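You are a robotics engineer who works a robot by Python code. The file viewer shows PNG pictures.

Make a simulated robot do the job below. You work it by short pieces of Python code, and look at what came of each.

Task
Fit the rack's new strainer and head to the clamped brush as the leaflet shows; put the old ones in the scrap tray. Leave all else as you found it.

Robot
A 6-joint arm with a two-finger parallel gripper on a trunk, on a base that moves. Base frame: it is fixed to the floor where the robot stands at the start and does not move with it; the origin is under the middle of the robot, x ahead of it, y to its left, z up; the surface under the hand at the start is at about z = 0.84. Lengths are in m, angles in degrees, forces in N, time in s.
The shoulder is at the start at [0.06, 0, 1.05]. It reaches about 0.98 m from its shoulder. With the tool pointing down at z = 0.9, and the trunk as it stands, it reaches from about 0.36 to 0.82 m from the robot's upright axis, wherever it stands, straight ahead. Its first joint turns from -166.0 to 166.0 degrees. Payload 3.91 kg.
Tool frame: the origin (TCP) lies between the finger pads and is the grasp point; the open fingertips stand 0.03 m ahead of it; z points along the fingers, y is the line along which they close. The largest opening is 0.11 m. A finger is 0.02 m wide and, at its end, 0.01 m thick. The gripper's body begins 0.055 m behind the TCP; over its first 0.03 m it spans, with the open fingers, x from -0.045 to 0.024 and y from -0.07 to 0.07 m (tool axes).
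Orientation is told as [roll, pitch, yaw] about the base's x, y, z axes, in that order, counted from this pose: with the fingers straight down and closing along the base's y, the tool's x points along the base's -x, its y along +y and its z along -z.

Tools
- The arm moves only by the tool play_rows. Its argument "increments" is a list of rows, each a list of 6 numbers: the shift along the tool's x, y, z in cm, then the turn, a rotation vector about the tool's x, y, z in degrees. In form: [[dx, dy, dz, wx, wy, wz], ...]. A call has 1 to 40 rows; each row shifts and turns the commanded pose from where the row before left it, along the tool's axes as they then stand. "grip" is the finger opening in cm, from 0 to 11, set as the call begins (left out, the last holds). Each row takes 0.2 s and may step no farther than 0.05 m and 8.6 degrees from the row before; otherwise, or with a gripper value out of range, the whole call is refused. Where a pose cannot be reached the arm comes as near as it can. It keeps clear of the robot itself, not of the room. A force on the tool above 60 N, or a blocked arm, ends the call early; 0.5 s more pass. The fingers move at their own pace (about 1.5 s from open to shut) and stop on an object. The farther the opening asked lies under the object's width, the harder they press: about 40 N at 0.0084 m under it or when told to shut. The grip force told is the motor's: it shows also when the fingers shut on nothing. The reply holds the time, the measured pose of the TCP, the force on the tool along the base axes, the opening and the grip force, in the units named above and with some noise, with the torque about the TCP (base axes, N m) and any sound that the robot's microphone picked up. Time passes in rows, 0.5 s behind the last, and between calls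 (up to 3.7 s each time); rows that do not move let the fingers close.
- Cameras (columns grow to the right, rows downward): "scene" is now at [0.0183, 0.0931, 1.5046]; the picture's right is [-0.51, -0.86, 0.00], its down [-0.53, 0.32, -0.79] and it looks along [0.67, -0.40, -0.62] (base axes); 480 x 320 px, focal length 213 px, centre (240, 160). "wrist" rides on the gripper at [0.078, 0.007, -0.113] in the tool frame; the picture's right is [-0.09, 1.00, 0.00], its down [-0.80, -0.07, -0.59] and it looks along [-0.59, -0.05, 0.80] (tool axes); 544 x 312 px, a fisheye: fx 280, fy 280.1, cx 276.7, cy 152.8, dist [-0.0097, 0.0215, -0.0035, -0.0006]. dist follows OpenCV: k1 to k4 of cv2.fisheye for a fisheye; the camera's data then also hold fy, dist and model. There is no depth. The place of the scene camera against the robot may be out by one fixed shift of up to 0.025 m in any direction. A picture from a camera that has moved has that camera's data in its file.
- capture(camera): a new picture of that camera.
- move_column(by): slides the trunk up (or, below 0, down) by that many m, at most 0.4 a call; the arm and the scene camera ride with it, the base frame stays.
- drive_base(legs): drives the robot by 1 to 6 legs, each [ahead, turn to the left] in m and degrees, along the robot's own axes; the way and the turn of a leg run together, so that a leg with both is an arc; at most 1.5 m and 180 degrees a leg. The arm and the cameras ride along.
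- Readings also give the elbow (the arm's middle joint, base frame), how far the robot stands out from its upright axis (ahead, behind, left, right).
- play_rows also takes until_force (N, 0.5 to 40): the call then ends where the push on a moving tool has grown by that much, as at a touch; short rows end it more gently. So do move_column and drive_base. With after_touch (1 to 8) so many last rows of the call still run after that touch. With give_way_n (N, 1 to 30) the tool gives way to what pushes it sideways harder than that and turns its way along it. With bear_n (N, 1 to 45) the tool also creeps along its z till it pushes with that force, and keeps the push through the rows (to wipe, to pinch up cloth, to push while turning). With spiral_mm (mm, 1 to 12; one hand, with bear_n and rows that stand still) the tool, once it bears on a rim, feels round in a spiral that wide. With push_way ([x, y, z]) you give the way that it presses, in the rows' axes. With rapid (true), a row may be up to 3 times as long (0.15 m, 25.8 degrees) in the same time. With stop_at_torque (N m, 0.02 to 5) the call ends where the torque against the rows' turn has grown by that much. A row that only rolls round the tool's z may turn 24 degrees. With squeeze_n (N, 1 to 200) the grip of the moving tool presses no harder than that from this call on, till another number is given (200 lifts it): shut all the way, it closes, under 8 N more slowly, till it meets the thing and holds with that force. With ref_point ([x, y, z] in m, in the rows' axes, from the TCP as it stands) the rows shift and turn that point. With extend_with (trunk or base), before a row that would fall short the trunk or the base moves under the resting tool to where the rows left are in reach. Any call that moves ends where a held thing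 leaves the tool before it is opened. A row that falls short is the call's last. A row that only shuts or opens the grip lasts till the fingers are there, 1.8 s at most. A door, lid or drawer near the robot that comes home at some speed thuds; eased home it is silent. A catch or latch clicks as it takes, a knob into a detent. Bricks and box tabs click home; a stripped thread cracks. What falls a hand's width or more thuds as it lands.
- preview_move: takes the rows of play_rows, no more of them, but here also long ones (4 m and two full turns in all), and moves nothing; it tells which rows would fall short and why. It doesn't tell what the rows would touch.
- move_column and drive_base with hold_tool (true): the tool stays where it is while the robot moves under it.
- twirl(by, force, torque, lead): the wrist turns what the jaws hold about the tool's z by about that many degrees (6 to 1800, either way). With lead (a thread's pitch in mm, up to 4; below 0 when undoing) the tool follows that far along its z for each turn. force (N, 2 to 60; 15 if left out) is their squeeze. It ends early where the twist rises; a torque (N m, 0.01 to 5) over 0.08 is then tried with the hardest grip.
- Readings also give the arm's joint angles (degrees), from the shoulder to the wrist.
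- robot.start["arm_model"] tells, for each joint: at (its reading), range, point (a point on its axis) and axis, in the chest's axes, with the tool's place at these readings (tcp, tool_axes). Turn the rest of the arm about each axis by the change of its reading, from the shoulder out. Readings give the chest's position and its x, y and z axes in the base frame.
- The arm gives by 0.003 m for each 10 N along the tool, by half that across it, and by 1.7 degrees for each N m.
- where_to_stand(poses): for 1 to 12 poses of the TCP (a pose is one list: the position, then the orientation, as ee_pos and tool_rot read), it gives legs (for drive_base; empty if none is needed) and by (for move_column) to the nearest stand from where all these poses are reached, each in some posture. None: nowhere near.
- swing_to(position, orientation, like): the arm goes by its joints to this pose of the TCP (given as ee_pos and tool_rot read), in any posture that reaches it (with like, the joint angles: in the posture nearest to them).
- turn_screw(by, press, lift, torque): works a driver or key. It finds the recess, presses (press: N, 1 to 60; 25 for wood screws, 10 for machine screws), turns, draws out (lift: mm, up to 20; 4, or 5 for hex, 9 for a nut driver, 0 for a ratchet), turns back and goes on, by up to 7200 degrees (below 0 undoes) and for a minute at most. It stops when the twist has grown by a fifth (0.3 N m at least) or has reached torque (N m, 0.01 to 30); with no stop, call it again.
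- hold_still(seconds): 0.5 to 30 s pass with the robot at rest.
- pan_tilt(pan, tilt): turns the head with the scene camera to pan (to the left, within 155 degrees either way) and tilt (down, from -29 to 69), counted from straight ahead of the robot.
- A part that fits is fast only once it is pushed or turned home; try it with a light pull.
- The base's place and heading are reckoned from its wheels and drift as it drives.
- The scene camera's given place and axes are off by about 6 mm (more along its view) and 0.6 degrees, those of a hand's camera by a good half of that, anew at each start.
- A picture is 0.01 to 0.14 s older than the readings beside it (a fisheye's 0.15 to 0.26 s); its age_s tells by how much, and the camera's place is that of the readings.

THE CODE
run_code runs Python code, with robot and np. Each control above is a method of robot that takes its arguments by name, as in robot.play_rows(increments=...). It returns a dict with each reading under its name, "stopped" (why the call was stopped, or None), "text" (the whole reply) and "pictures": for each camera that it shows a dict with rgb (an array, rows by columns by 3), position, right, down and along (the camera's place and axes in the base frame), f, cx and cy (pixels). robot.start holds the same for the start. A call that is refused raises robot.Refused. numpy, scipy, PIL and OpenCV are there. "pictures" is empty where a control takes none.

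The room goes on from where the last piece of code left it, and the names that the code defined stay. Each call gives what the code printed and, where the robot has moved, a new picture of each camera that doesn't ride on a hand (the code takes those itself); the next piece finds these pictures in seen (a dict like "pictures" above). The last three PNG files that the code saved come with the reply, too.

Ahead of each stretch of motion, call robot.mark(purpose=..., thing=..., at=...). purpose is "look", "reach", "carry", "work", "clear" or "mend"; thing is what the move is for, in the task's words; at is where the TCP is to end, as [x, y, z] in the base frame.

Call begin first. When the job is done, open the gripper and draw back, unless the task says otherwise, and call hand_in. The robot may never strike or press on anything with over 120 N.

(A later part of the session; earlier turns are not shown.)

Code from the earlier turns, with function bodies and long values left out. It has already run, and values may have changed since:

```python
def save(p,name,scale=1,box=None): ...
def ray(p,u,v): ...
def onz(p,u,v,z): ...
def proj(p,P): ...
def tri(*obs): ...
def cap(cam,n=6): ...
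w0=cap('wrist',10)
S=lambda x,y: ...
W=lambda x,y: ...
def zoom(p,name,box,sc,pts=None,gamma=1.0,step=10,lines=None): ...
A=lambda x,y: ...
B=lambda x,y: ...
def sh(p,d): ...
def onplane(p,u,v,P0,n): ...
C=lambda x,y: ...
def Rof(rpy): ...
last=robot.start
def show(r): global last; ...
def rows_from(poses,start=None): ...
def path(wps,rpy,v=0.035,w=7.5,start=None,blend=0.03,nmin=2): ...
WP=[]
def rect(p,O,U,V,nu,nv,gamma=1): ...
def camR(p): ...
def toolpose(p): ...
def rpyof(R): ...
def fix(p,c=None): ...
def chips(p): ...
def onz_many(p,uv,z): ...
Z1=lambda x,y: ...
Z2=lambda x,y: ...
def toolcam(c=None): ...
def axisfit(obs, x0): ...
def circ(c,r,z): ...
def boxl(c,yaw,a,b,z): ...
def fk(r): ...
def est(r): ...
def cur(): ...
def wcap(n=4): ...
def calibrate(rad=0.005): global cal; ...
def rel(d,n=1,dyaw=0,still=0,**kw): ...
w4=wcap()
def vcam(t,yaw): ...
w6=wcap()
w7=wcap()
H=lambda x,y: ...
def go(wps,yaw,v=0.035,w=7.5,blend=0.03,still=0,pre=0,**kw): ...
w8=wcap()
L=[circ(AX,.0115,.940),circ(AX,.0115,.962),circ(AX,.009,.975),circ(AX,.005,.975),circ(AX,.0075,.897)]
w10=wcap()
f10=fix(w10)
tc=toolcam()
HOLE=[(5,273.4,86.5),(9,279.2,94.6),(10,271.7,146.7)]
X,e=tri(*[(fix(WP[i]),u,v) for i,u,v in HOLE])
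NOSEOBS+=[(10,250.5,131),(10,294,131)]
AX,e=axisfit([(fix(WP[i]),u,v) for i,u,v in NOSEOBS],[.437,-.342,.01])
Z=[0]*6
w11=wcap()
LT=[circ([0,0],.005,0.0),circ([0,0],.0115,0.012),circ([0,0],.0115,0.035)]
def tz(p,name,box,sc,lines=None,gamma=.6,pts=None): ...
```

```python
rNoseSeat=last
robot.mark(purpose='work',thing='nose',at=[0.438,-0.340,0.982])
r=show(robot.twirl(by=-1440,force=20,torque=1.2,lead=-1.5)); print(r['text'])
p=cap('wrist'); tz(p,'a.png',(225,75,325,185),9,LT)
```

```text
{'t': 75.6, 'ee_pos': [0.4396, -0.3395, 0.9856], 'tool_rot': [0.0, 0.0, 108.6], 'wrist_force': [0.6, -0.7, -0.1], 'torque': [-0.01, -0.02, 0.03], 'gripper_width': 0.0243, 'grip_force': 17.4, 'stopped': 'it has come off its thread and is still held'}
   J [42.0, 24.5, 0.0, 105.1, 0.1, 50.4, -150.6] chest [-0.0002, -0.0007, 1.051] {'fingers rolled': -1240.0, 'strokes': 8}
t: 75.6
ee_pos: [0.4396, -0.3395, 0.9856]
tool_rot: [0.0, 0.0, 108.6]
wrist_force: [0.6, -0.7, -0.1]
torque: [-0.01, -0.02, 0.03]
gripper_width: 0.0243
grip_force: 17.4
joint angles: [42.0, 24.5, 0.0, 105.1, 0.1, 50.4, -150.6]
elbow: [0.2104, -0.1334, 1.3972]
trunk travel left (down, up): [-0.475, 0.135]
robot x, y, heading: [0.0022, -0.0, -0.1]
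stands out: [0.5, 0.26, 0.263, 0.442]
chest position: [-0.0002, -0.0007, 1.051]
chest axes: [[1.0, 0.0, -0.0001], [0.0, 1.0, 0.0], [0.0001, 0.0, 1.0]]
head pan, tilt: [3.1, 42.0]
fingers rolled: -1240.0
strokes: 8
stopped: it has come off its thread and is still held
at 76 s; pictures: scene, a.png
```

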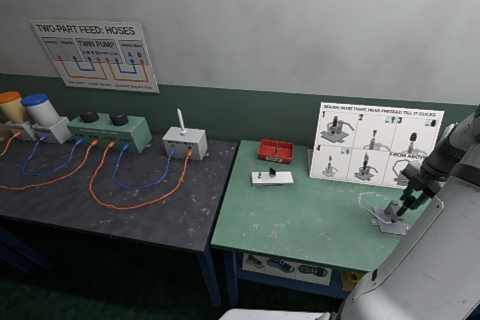

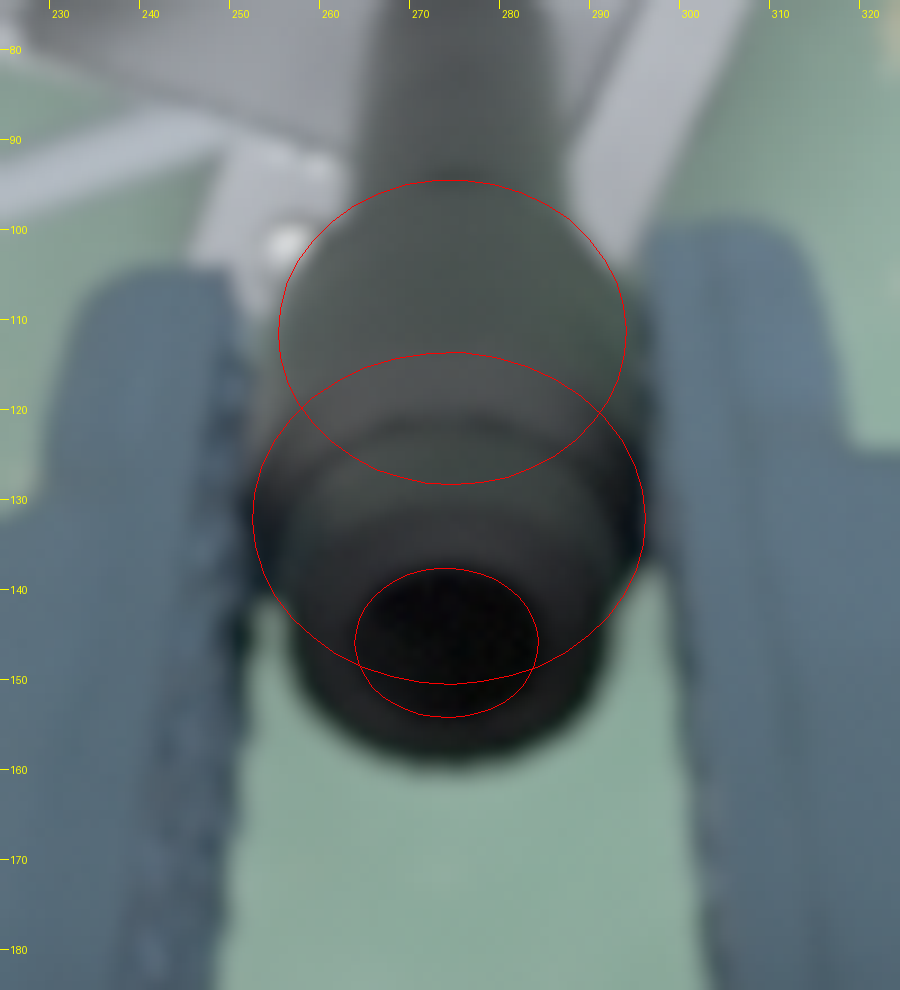

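```python
rNoseOff=last; pNoseOff=p
robot.mark(purpose='carry',thing='nose',at=[0.42,-0.19,0.874])
go([[0.4396,-0.3397,1.03]],106,v=.012,still=2)
w12=wcap(); zoom(w12,'a.png',(225,40,325,170),8,gamma=.6)
s=cap('scene'); zoom(s,'b.png',(375,160,460,235),12,gamma=.6)
```

```text
{'t': 77.3, 'ee_pos': [0.4396, -0.3389, 1.0286], 'tool_rot': [-0.1, 0.0, 106.2], 'wrist_force': [0.5, -0.3, 0.2], 'torque': [0.01, -0.02, 0.02], 'gripper_width': 0.0235, 'grip_force': 39.3, 'stopped': None}
   J [41.8, 21.3, 0.0, 102.4, 0.1, 56.3, -148.0] chest [-0.0002, -0.0007, 1.051] {'mean force': [0.02, 0.14, 0.0], "joints allow a turn about the tool's z of": [320.0, -20.0]}
pic 12 [ 0.4397 -0.3393  1.0291] [ -0.0788  -0.0281 106.1667] cam [ 0.4399 -0.3386  1.0292] fk [ 0.4397 -0.3398  1.0313]
at 77 s; pictures: scene, a.png, b.png
```

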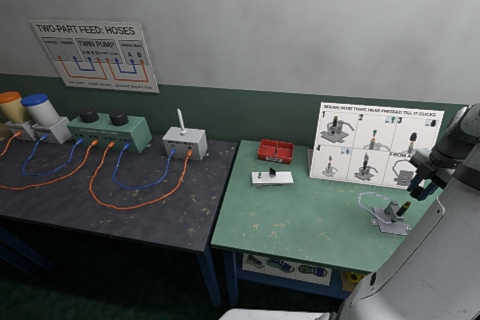

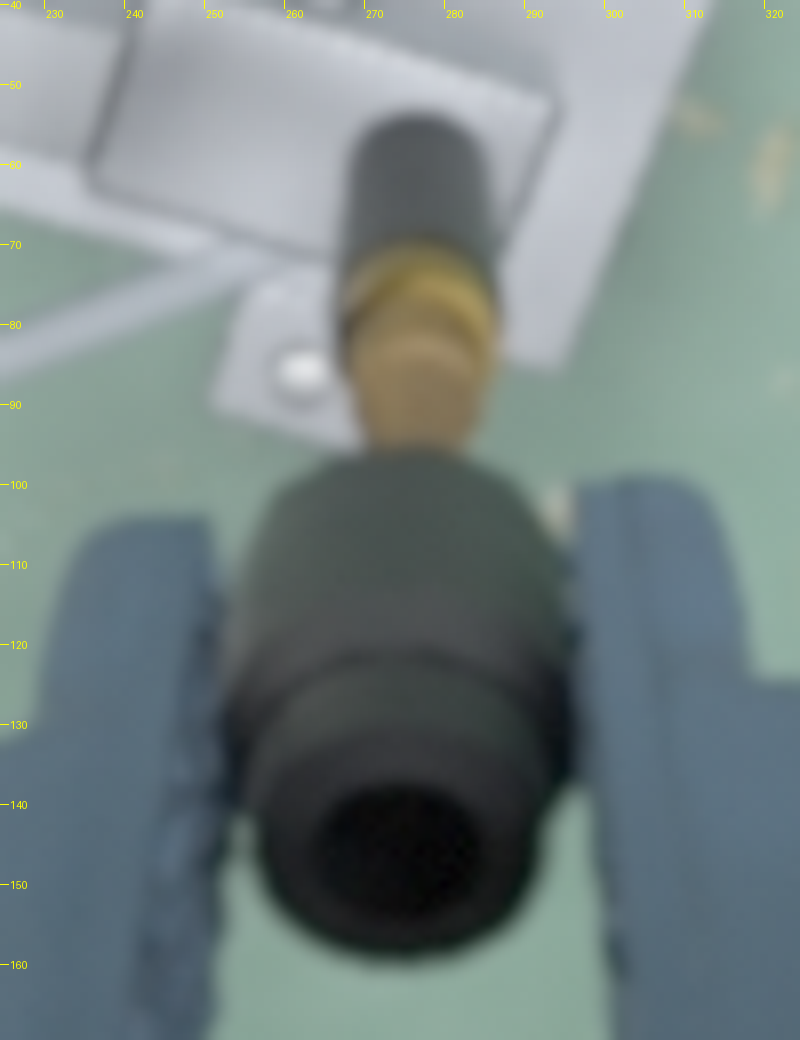

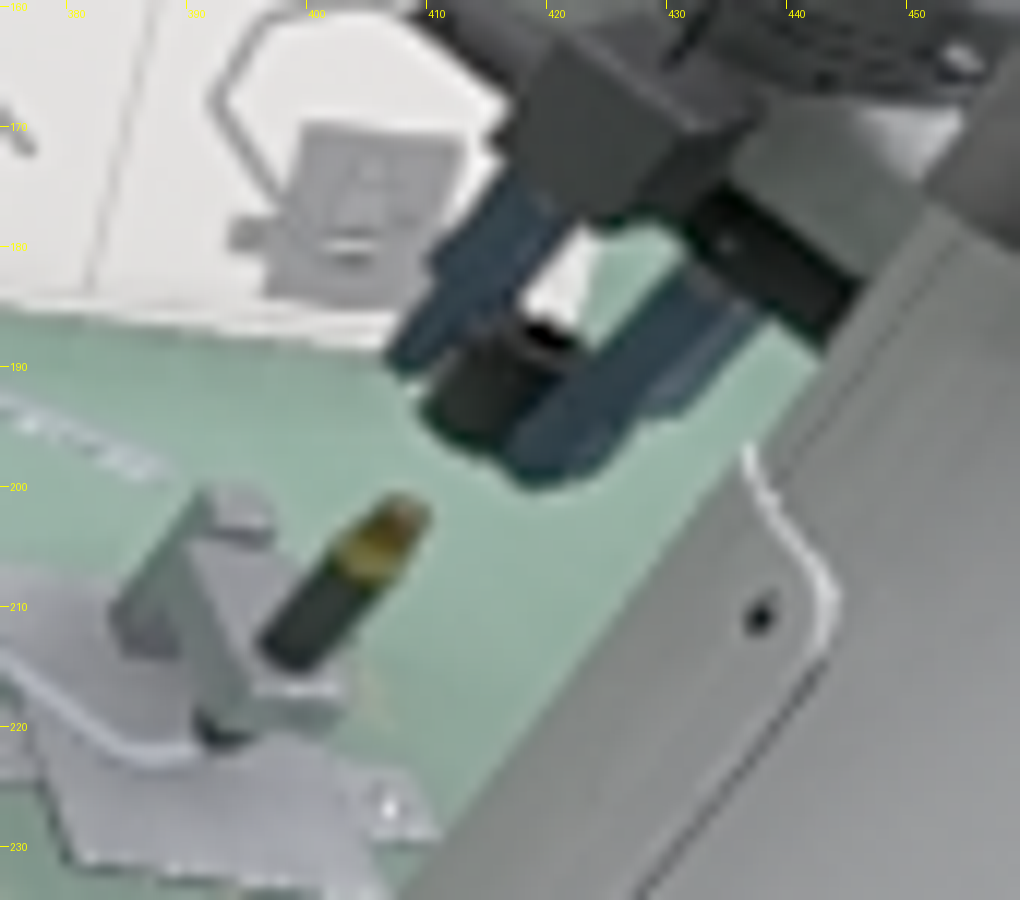

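```python
robot.mark(purpose='carry',thing='nose',at=[0.43,-0.18,0.873])
go([[0.43,-0.18,1.02],[0.43,-0.18,0.883]],65,v=.035,blend=.07,still=1)
rel([0,0,-.015],8,until_force=2.5)
p=cap('wrist'); save(p,'a.png',2)
```

```text
{'t': 79.8, 'ee_pos': [0.43, -0.18, 0.8852], 'tool_rot': [-0.1, -0.1, 64.9], 'wrist_force': [-0.2, -0.4, -0.1], 'torque': [0.04, -0.01, 0.03], 'gripper_width': 0.0235, 'grip_force': 38.3, 'stopped': None}
   J [26.0, 24.7, 0.0, 126.8, 0.3, 28.4, -91.2] chest [-0.0004, -0.0007, 1.051] {"joints allow a turn about the tool's z of": [260.0, -80.0]}
{'t': 81.9, 'ee_pos': [0.4296, -0.1817, 0.8731], 'tool_rot': [-0.1, -0.1, 65.0], 'wrist_force': [0.6, -0.4, 1.2], 'torque': [-0.01, 0.01, -0.03], 'gripper_width': 0.0235, 'grip_force': 38.8, 'stopped': "stopped in row 8: the force on the tool changed by as much as was asked; the commanded pose now lies on the row's line, as far along as the tool got"}
   J [26.1, 26.3, 0.0, 126.9, 0.3, 26.7, -91.3] chest [-0.0002, -0.0007, 1.051] {"joints allow a turn about the tool's z of": [260.0, -80.0], 'stopped in row 8': "the force on the tool changed by as much as was asked; the commanded pose now lies on the row's line, as far along as the tool got"}
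at 82 s; pictures: scene, a.png
```

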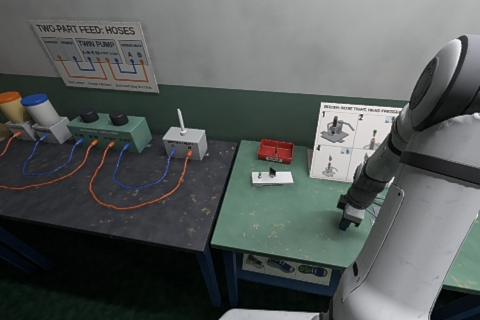

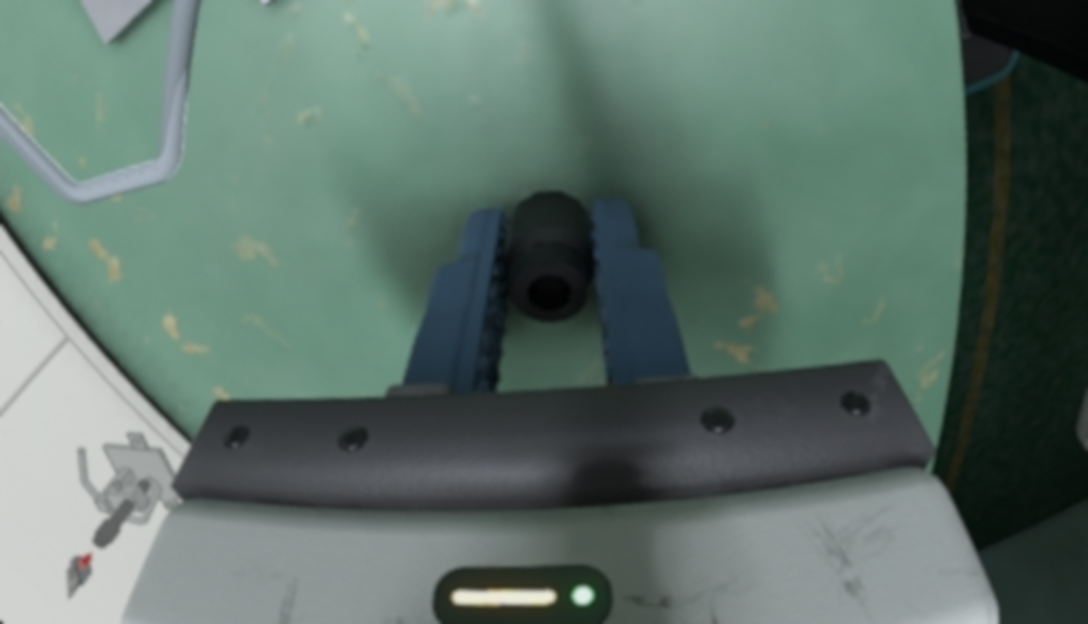

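```python
rNosePark=last; pNosePark=p
robot.mark(purpose='clear',thing='nose',at=[0.43,-0.182,0.93])
t=cur()[0]
go([[t[0],t[1],0.935]],65,v=.025,pre=2,grip=3.4,still=1)
w13=wcap(); save(w13,'b.png',2)
robot.mark(purpose='reach',thing='old strainer',at=[0.439,-0.340,0.982])
go([[0.432,-0.21,1.025],[0.4388,-0.3402,1.025]],65,v=.035,blend=.06,grip=2.6,still=2)
w14=wcap(); zoom(w14,'a.png',(235,40,315,140),10,gamma=.7)
```

```text
{'t': 83.7, 'ee_pos': [0.4289, -0.1809, 0.9361], 'tool_rot': [0.2, 0.2, 65.0], 'wrist_force': [-0.2, -0.4, -0.1], 'torque': [0.03, -0.03, -0.02], 'gripper_width': 0.034, 'grip_force': 0.0, 'stopped': None}
   J [26.0, 18.6, 0.0, 125.2, -0.2, 36.4, -90.8] chest [-0.0005, -0.0006, 1.051] {"joints allow a turn about the tool's z of": [260.0, -80.0]}
pic 13 [ 0.4293 -0.1811  0.9357] [ 0.2044  0.1512 64.9768] cam [ 0.4303 -0.1805  0.936 ] fk [ 0.4293 -0.1815  0.937 ]
{'t': 85.9, 'ee_pos': [0.4386, -0.3388, 1.0235], 'tool_rot': [0.1, 0.1, 65.0], 'wrist_force': [0.7, 0.6, 0.0], 'torque': [0.0, 0.01, 0.0], 'gripper_width': 0.0258, 'grip_force': 0.1, 'stopped': None}
   J [41.7, 21.6, 0.0, 102.8, -0.1, 55.7, -106.7] chest [-0.0003, -0.0006, 1.051] {'mean force': [-0.22, -0.61, -0.02], "joints allow a turn about the tool's z of": [280.0, -60.0]}
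pic 14 [ 0.4391 -0.3388  1.0242] [ 0.1154  0.0712 65.0339] cam [ 0.4401 -0.338   1.0252] fk [ 0.4393 -0.3392  1.0263]
at 86 s; pictures: scene, b.png, a.png
```

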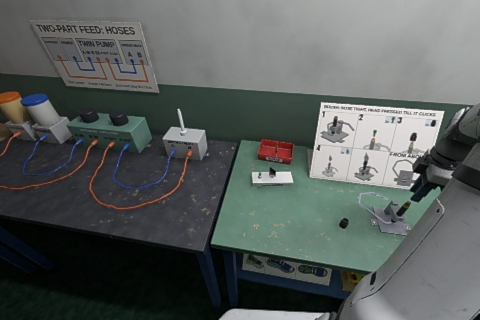

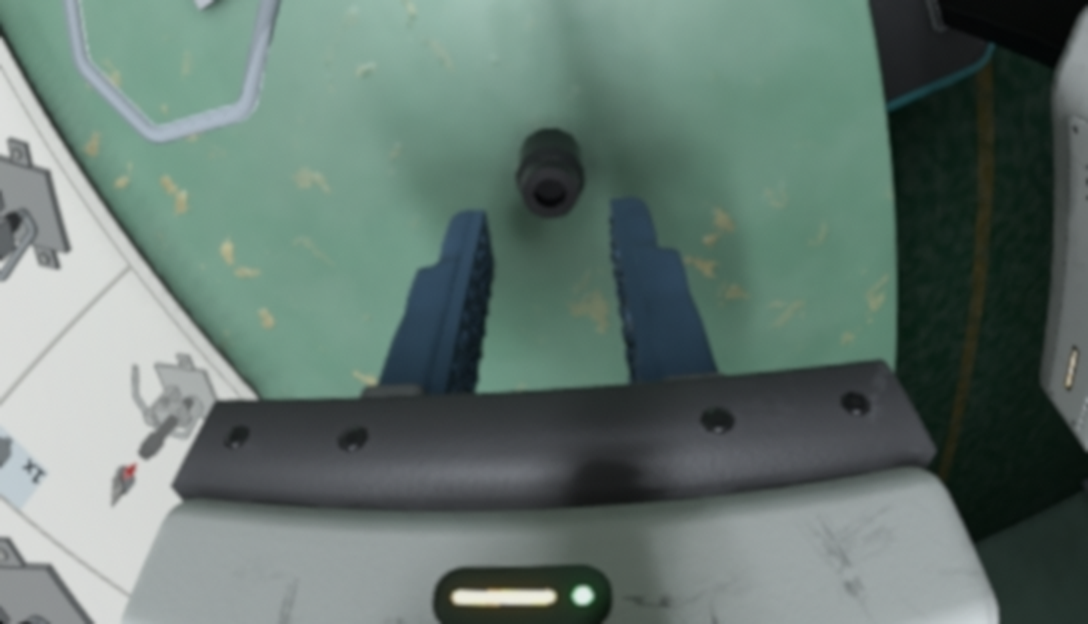

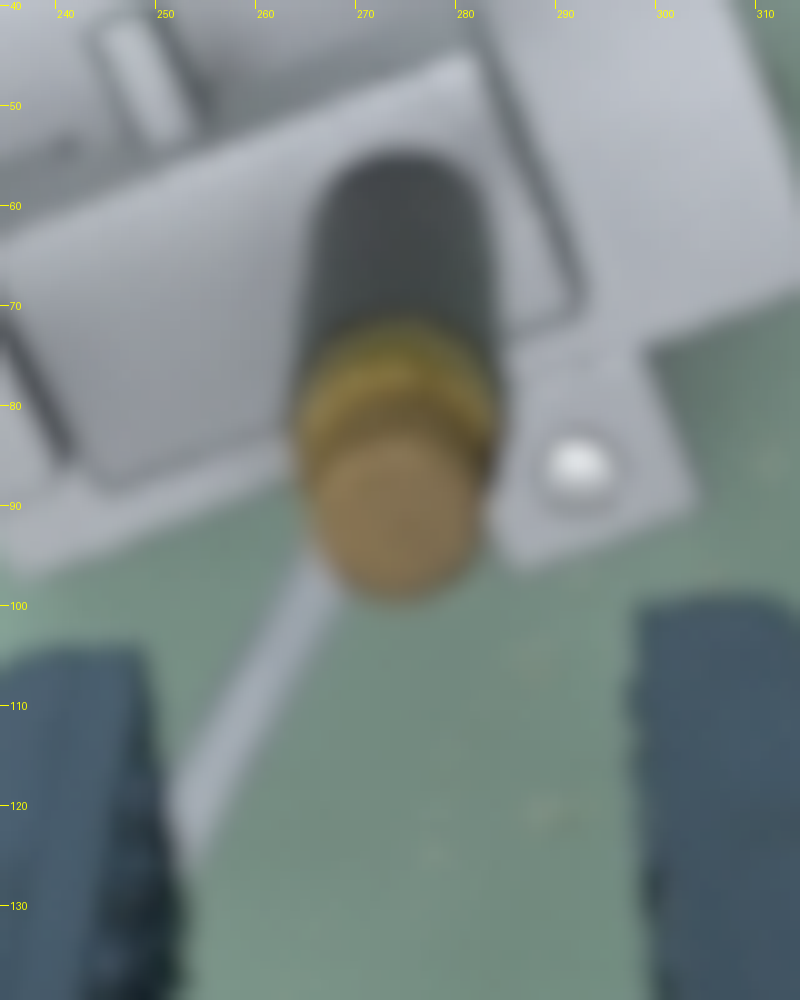

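```python
def setsig():
    for p in WP: p.setdefault('sig',[.0008,.0008,.0006,.0015,.0015,.0015])
setsig(); calibrate()
def getAX():
    X,e=tri(*[(fix(WP[i]),u,v) for i,u,v in HOLE]); A_,e=axisfit([(fix(WP[i]),u,v) for i,u,v in NOSEOBS],[.437,-.342,.01]); print('hole',X,'axis',A_)
    return np.r_[(X[:2]+A_[:2])/2,X[2]]
AX=getAX()
f14=fix(w14); f12=fix(w12); print(w14['tcp'])
def zat(f,u,v,r):
    o,d=ray(f,u,v); D=np.linalg.norm(AX[:2]-o[:2])-r; return o[2]+d[2]*D/np.linalg.norm(d[:2])
print('top',zat(f14,274,91.5,0),zat(f14,274,100,-.006),zat(f14,274,83,.006),'cap bottom',zat(f14,274,78.2,.006),'brass top',zat(f14,274,75.3,.0078),'brass bottom',zat(f14,274,71.5,.0078))
print(zat(f12,276.5,81.3,.006),zat(f12,276.5,76.3,.006),zat(f12,276.5,73.6,.0078),zat(f12,276.5,70,.0078))
L2=[circ(AX,.006,.963),circ(AX,.006,.950),circ(AX,.0078,.950),circ(AX,.0078,.940)]
zoom(f14,'a.png',(250,55,300,110),16,gamma=.7,lines=L2)
f6,f7,f8=fix(w6),fix(w7),fix(w8)
zoom(f8,'b.png',(300,5,410,80),10,gamma=.8)
```

```text
n 243 cal mm/mrad [  0.62   1.23   2.05   4.13  -6.49   1.81 838.45  -0.09   0.73  -0.37] sd [0.31 0.19 1.01 0.85 1.   1.2  1.09 0.09 0.13 0.95] med px 0.09559973212529371 max off [1.4286 1.6018 3.0171 2.8972 1.1804 7.2551]
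hole [ 0.4387 -0.3405  0.9757] axis [ 0.4387 -0.34    0.0116]
[ 0.4388 -0.3394  1.0248]
top 0.9618290303056942 0.9627982889433433 0.9611073548302116 cap bottom 0.9522375400396543 brass top 0.9511962110598549 brass bottom 0.943380872926132
0.9607885761709488 0.951154535597392 0.9503603582141608 0.9426487382890817
at 86 s; pictures: a.png, b.png
```

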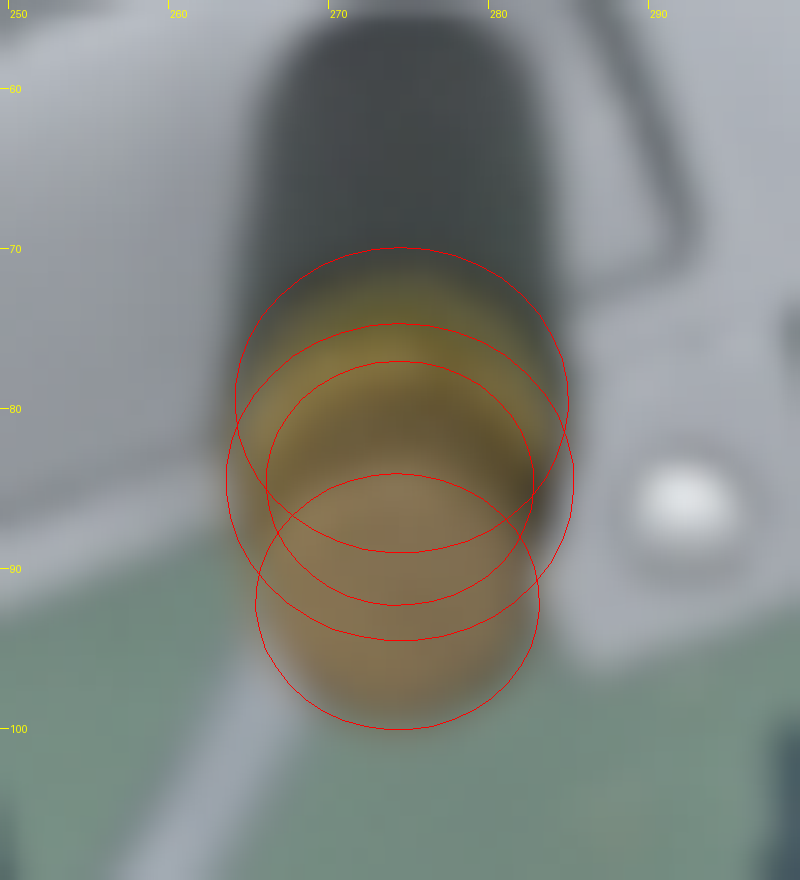

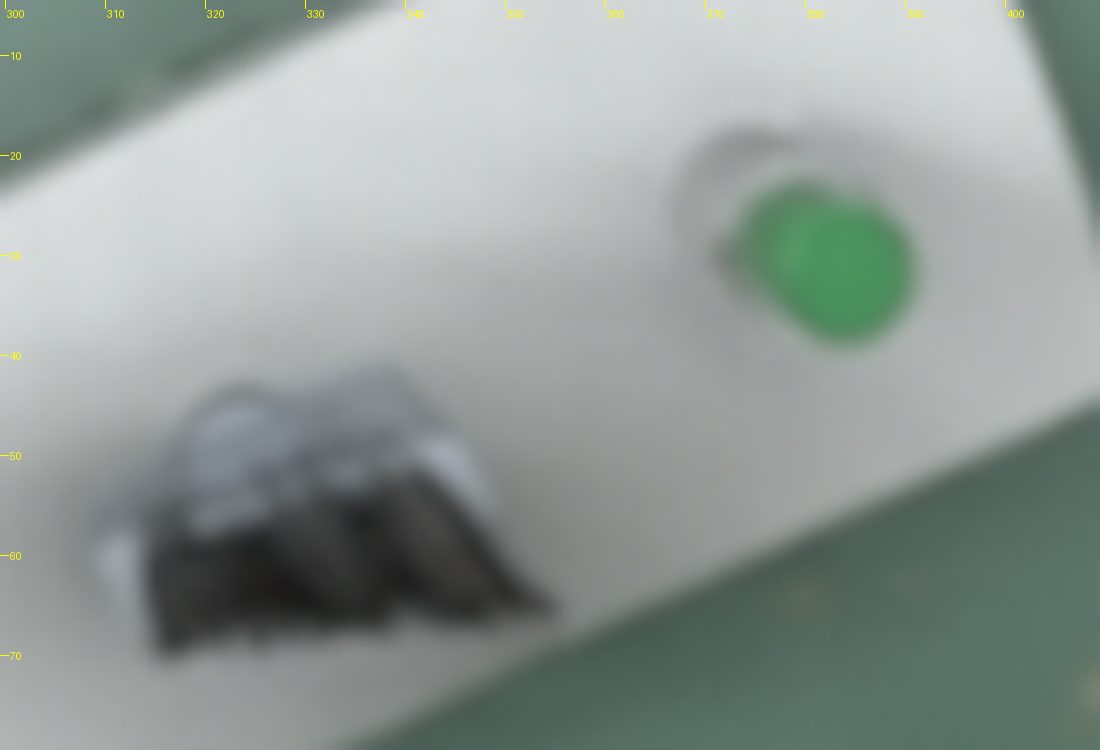

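```python
robot.mark(purpose='reach',thing='old strainer',at=[0.439,-0.340,0.983])
go([[0.439,-0.3397,0.9828]],65,v=.018,still=2,grip=2.2)
w15=wcap(); setsig()
LS=[circ([0,0],.006,w15['tcp'][2]-.962),circ([0,0],.0078,w15['tcp'][2]-.951)]
tz(w15,'a.png',(240,70,310,145),12,LS)
```

```text
{'t': 87.1, 'ee_pos': [0.4389, -0.3389, 0.9813], 'tool_rot': [-0.2, -0.2, 65.0], 'wrist_force': [0.6, -0.2, 0.3], 'torque': [0.02, -0.02, 0.02], 'gripper_width': 0.0218, 'grip_force': 0.1, 'stopped': None}
   J [41.8, 24.8, 0.0, 105.5, 0.4, 49.5, -107.0] chest [-0.0003, -0.0007, 1.051] {'mean force': [0.03, -0.15, -0.3], "joints allow a turn about the tool's z of": [280.0, -60.0]}
pic 15 [ 0.4396 -0.339   0.9813] [-0.2441 -0.219  64.9648] cam [ 0.4401 -0.3384  0.9817] fk [ 0.4402 -0.3394  0.9829]
at 87 s; pictures: scene, a.png
```

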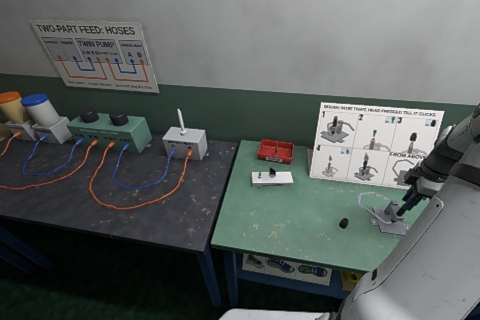

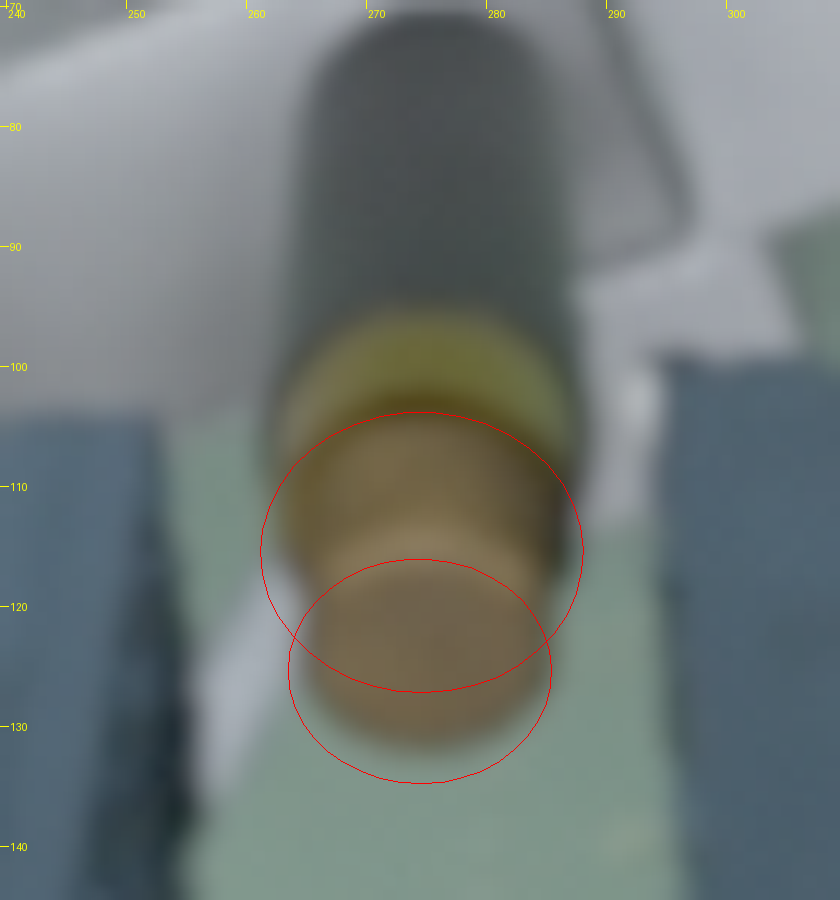

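```python
show(robot.play_rows(increments=[[.14,.03,-.15,0,0,0],Z,Z,Z,Z,Z],grip=0,squeeze_n=18))
w16=wcap(); setsig()
LS=[circ([0,0],.006,w16['tcp'][2]-.962),circ([0,0],.0078,w16['tcp'][2]-.951)]
tz(w16,'a.png',(240,70,310,145),12,LS)
```

```text
{'t': 88.4, 'ee_pos': [0.4397, -0.3407, 0.9826], 'tool_rot': [-0.3, -0.2, 65.0], 'wrist_force': [0.7, -0.1, 0.5], 'torque': [-0.03, -0.03, -0.01], 'gripper_width': 0.0107, 'grip_force': 19.2, 'stopped': None}
   J [42.1, 24.6, 0.0, 105.3, 0.4, 49.8, -107.3] chest [-0.0002, -0.0007, 1.051] {'mean force': [0.02, -0.13, 0.04], "joints allow a turn about the tool's z of": [280.0, -60.0]}
pic 16 [ 0.4393 -0.3411  0.9834] [-0.3425 -0.2014 64.966 ] cam [ 0.4392 -0.3402  0.9834] fk [ 0.439  -0.3418  0.9858]
at 88 s; pictures: scene, a.png
```

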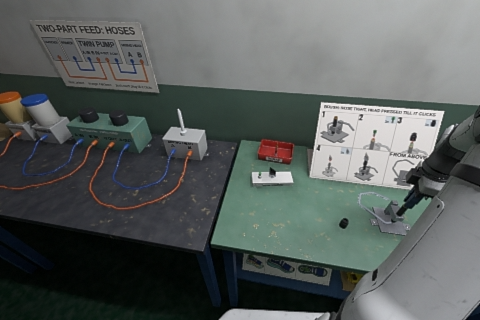

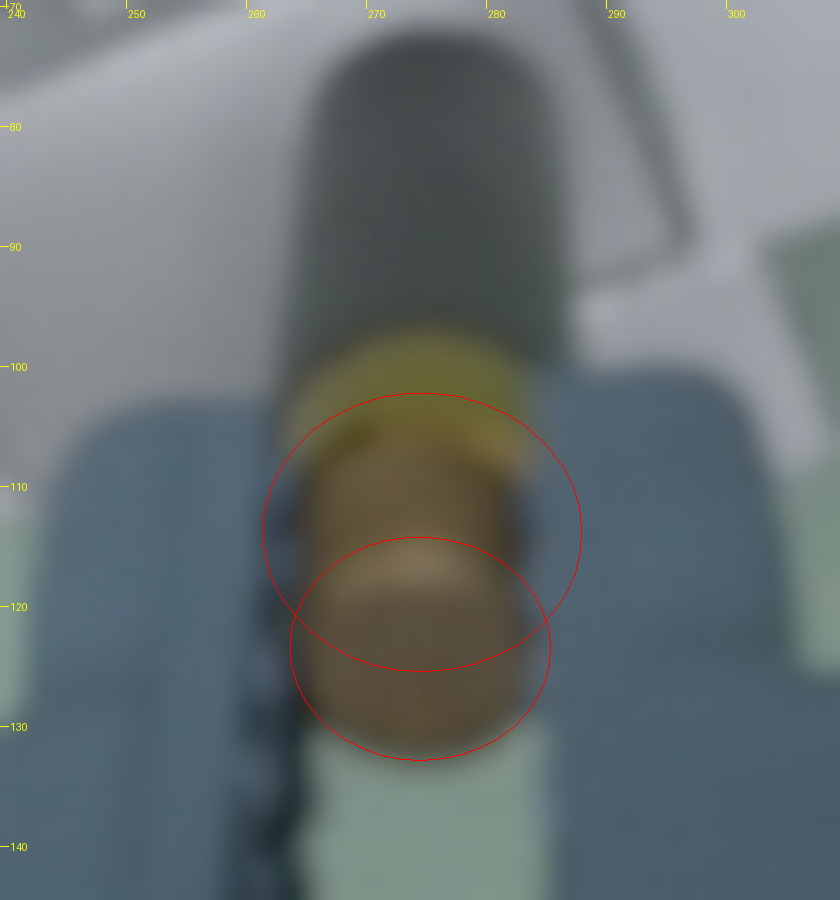

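```python
rStrSeat=last
robot.mark(purpose='work',thing='old strainer',at=[0.439,-0.341,1.018])
rel([0,0,.035],9,still=2,until_force=20)
w17=wcap(); setsig(); tz(w17,'a.png',(240,50,310,145),10,None)
s=cap('scene'); zoom(s,'b.png',(375,160,460,235),12,gamma=.6)
```

```text
{'t': 90.8, 'ee_pos': [0.4388, -0.3427, 1.0194], 'tool_rot': [-0.3, -0.2, 65.0], 'wrist_force': [0.5, -0.1, -0.2], 'torque': [-0.02, 0.01, -0.01], 'gripper_width': 0.0107, 'grip_force': 19.4, 'stopped': None}
   J [42.2, 22.0, 0.0, 103.2, 0.3, 54.6, -107.4] chest [-0.0001, -0.0007, 1.051] {'mean force': [0.01, 0.07, 0.04], "joints allow a turn about the tool's z of": [280.0, -60.0]}
pic 17 [ 0.4386 -0.3425  1.0191] [-0.2745 -0.1835 65.0162] cam [ 0.4397 -0.3424  1.0194] fk [ 0.4381 -0.3424  1.0205]
at 91 s; pictures: scene, a.png, b.png
```

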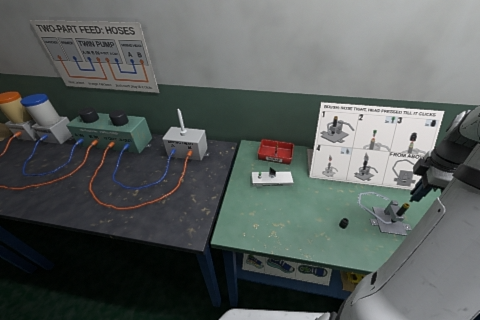

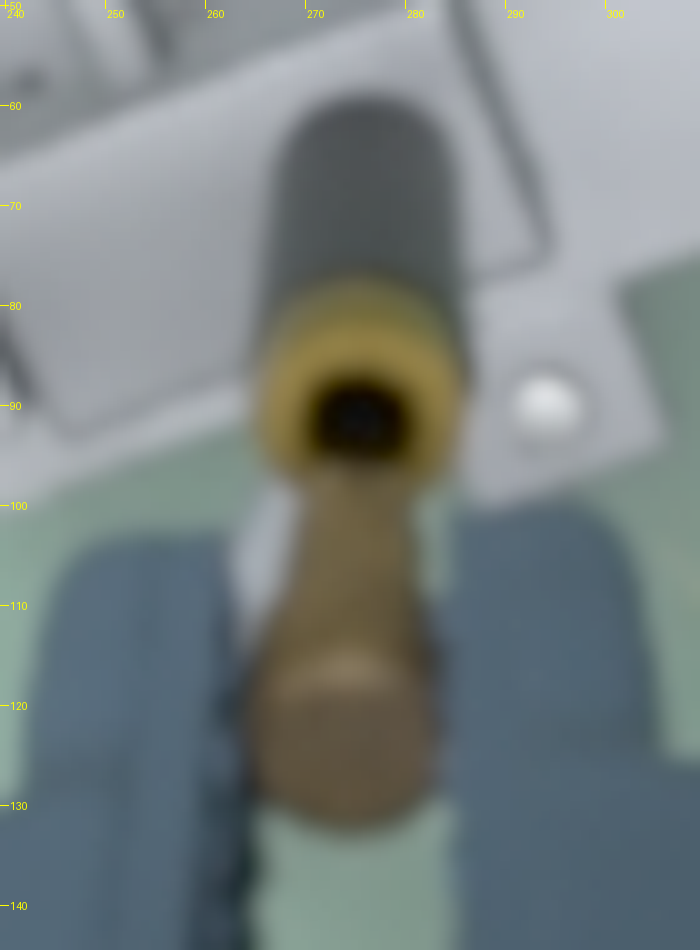

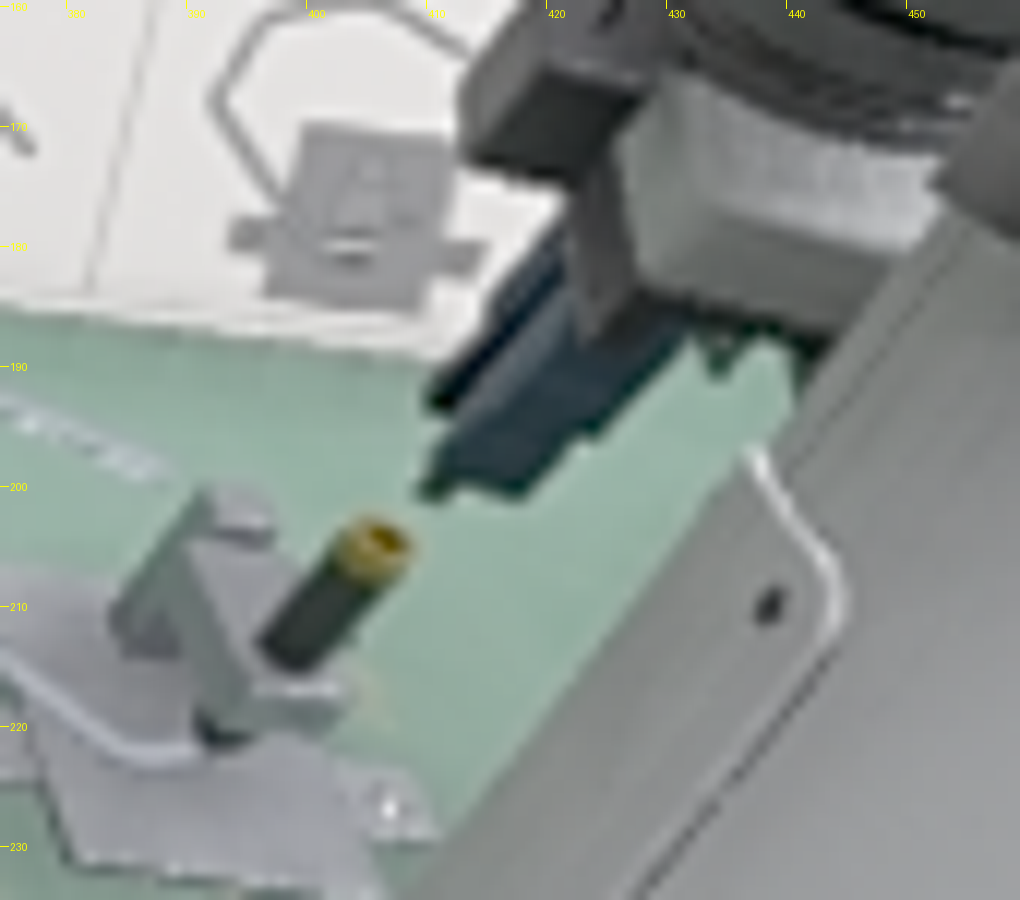

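```python
robot.mark(purpose='carry',thing='old strainer to the scrap tray',at=[0.786,0.06,0.89])
go([[0.57,0.04,1.0],[0.786,0.06,0.99],[0.786,0.06,0.903]],60,v=.042,blend=.055,still=1)
p=cap('wrist'); save(p,'a.png',2)
```

```text
{'t': 95.0, 'ee_pos': [0.786, 0.0613, 0.8986], 'tool_rot': [0.1, -0.2, 60.0], 'wrist_force': [0.3, 0.3, -0.3], 'torque': [-0.03, 0.0, 0.01], 'gripper_width': 0.0107, 'grip_force': 19.5, 'stopped': None}
   J [-4.7, 61.8, 0.0, 49.7, 0.2, 68.4, -55.4] chest [-0.0001, -0.0006, 1.051] {"joints allow a turn about the tool's z of": [220.0, -110.0]}
at 95 s; pictures: scene, a.png
```

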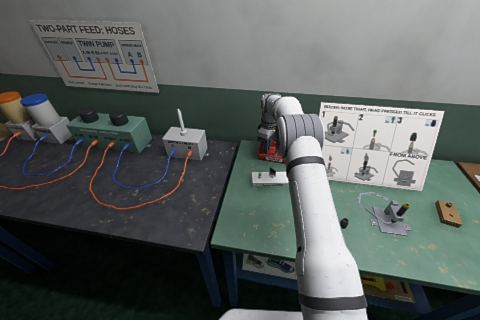

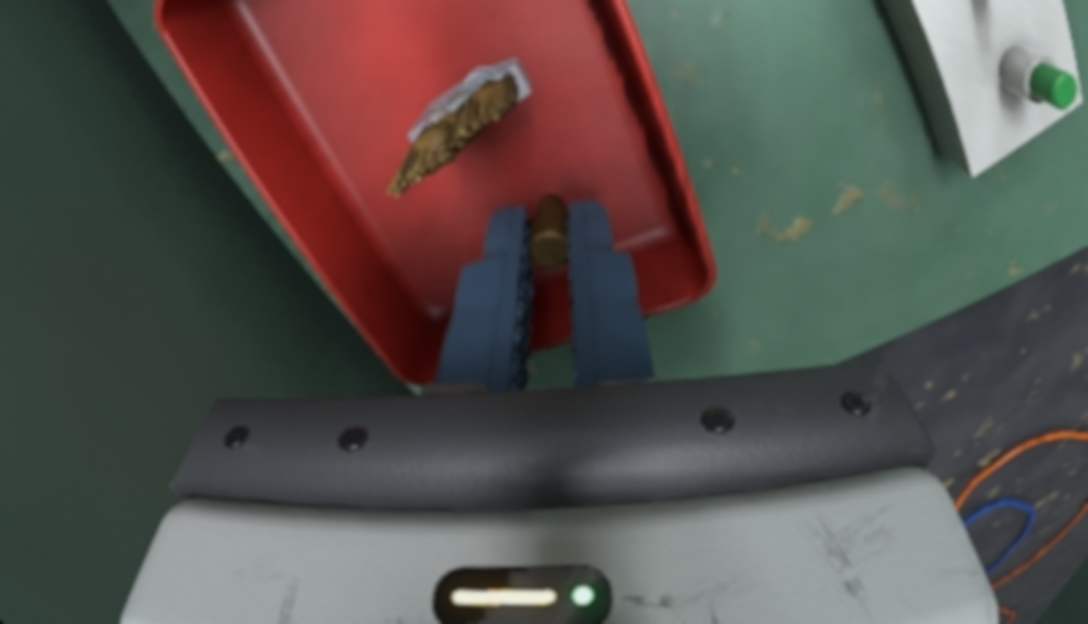

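```python
w18=wcap(); setsig()
rel([0,0,-.012],6,until_force=2.0)
calibrate()
f6,f7,f8,f18=fix(w6),fix(w7),fix(w8),fix(w18)
STR=[(6,359.5,136.5),(7,369.7,0.6),(8,384,31.8)]
X,e=tri(*[(fix(WP[i]),u,v) for i,u,v in STR]); print(X,e)
print(tri((f6,330.7,154),(f7,332.7,6.3),(f8,356,66)), tri((f7,287,4.3),(f8,315.3,70.3)))
L3=[circ(X,.006,X[2]),circ(X,.006,X[2]-.011),circ(X,.0078,X[2]-.013),circ(X,.0078,.86)]
zoom(f18,'a.png',(485,10,544,70),14,lines=L3,gamma=.8); zoom(f6,'b.png',(335,110,380,155),16,lines=L3,gamma=.8)
```

```text
pic 18 [0.7862 0.0605 0.8991] [ 0.0556 -0.2024 60.0159] cam [0.7866 0.0603 0.8989] fk [0.7862 0.0597 0.9014]
{'t': 96.6, 'ee_pos': [0.7886, 0.0613, 0.8943], 'tool_rot': [0.1, -0.2, 60.0], 'wrist_force': [-0.2, 0.8, 0.8], 'torque': [0.03, 0.03, 0.02], 'gripper_width': 0.0107, 'grip_force': 19.5, 'stopped': "stopped in row 5: the force on the tool changed by as much as was asked; the commanded pose now lies on the row's line, as far along as the tool got"}
   J [-4.7, 62.4, 0.0, 49.4, 0.2, 68.1, -55.3] chest [-0.0001, -0.0007, 1.051] {"joints allow a turn about the tool's z of": [220.0, -110.0], 'stopped in row 5': "the force on the tool changed by as much as was asked; the commanded pose now lies on the row's line, as far along as the tool got"}
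n 326 cal mm/mrad [  0.72   1.13   1.9    3.74  -6.62   1.18 838.42  -0.08   0.76  -0.38] sd [0.29 0.17 1.01 0.76 0.93 1.07 1.06 0.09 0.13 0.95] med px 0.08835811488002321 max off [1.2265 1.4505 6.0723 3.2177 0.9741 7.4825]
[0.6242 0.0949 0.8834] [0.00039880186893592024, 0.00031579000850943446, 0.0006134590281948513]
(array([0.6272, 0.0587, 0.9194]), [0.00024239084786812032, 0.0005058906244494178, 0.00044538165402927845]) (array([0.63  , 0.0309, 0.8907]), [0.00034117707227935613, 0.0003411770722794115])
at 97 s; pictures: scene, a.png, b.png
```

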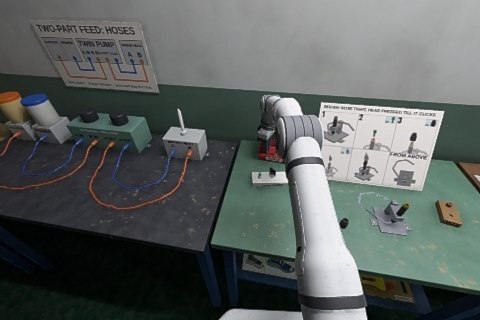

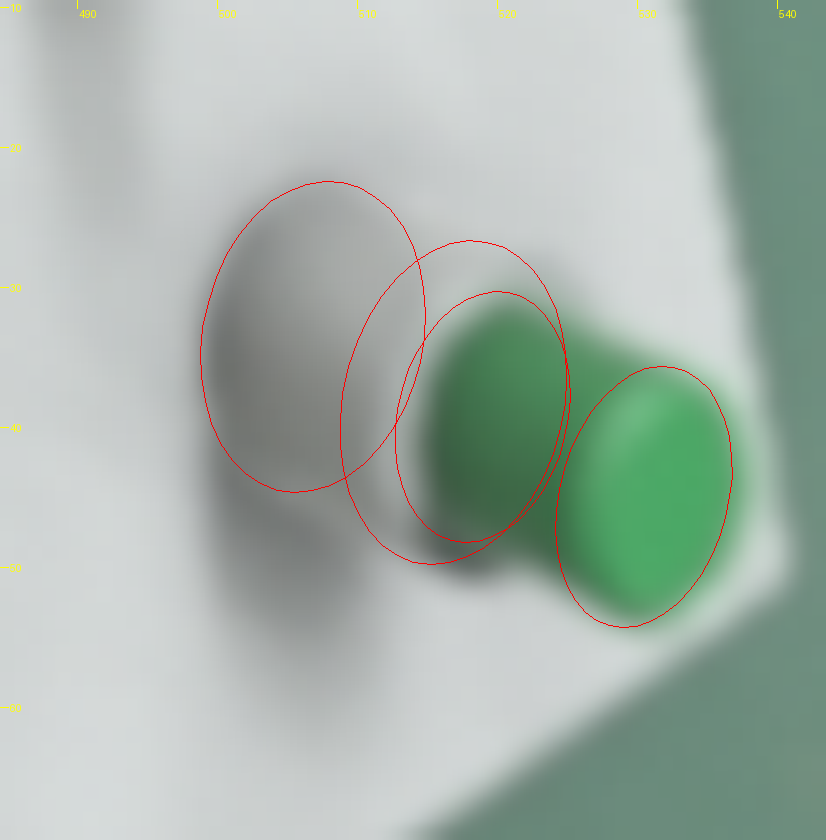

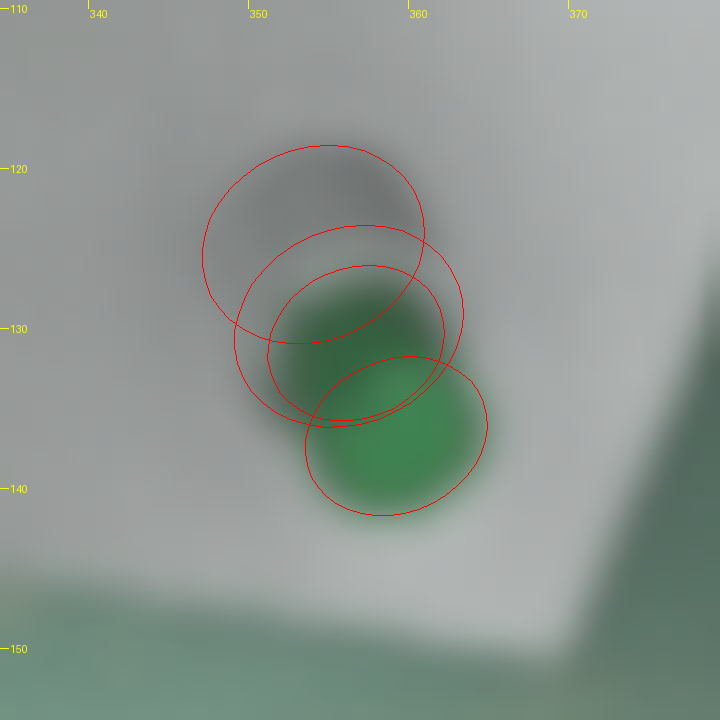

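```python
robot.mark(purpose='clear',thing='old strainer',at=[0.788,0.061,0.955])
t=cur()[0]
go([[t[0],t[1],0.958],[0.76,0.068,0.962]],61,v=.03,pre=2,grip=2.4,blend=.025)
p=cap('wrist'); save(p,'b.png',2)
robot.mark(purpose='reach',thing='new strainer',at=[0.624,0.095,0.905])
go([[0.624,0.095,0.962],[0.624,0.095,0.935]],65,v=.035,blend=.03,still=2)
w19=wcap(); setsig(); zoom(fix(w19),'a.png',(200,0,330,140),7,lines=L3,gamma=.8)
```

```text
{'t': 98.5, 'ee_pos': [0.7596, 0.0677, 0.9613], 'tool_rot': [0.1, 0.4, 61.0], 'wrist_force': [-0.3, -0.4, -0.2], 'torque': [0.0, 0.01, 0.01], 'gripper_width': 0.0238, 'grip_force': 0.1, 'stopped': None}
   J [-5.7, 53.3, 0.0, 57.0, -0.3, 70.1, -55.2] chest [-0.0, -0.0006, 1.051] {"joints allow a turn about the tool's z of": [220.0, -110.0]}
{'t': 100.4, 'ee_pos': [0.6228, 0.0966, 0.9354], 'tool_rot': [-0.1, 0.0, 64.8], 'wrist_force': [-0.7, -0.1, 0.4], 'torque': [0.0, -0.03, -0.01], 'gripper_width': 0.0238, 'grip_force': 0.1, 'stopped': None}
   J [-9.8, 35.8, 0.0, 94.6, -0.2, 49.4, -54.9] chest [-0.0004, -0.0006, 1.051] {'mean force': [0.36, 0.19, -0.34], "joints allow a turn about the tool's z of": [220.0, -110.0]}
pic 19 [0.6231 0.0966 0.9356] [-0.1892  0.0094 64.8179] cam [0.6243 0.0979 0.9359] fk [0.6229 0.0961 0.9375]
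at 100 s; pictures: scene, b.png, a.png
```

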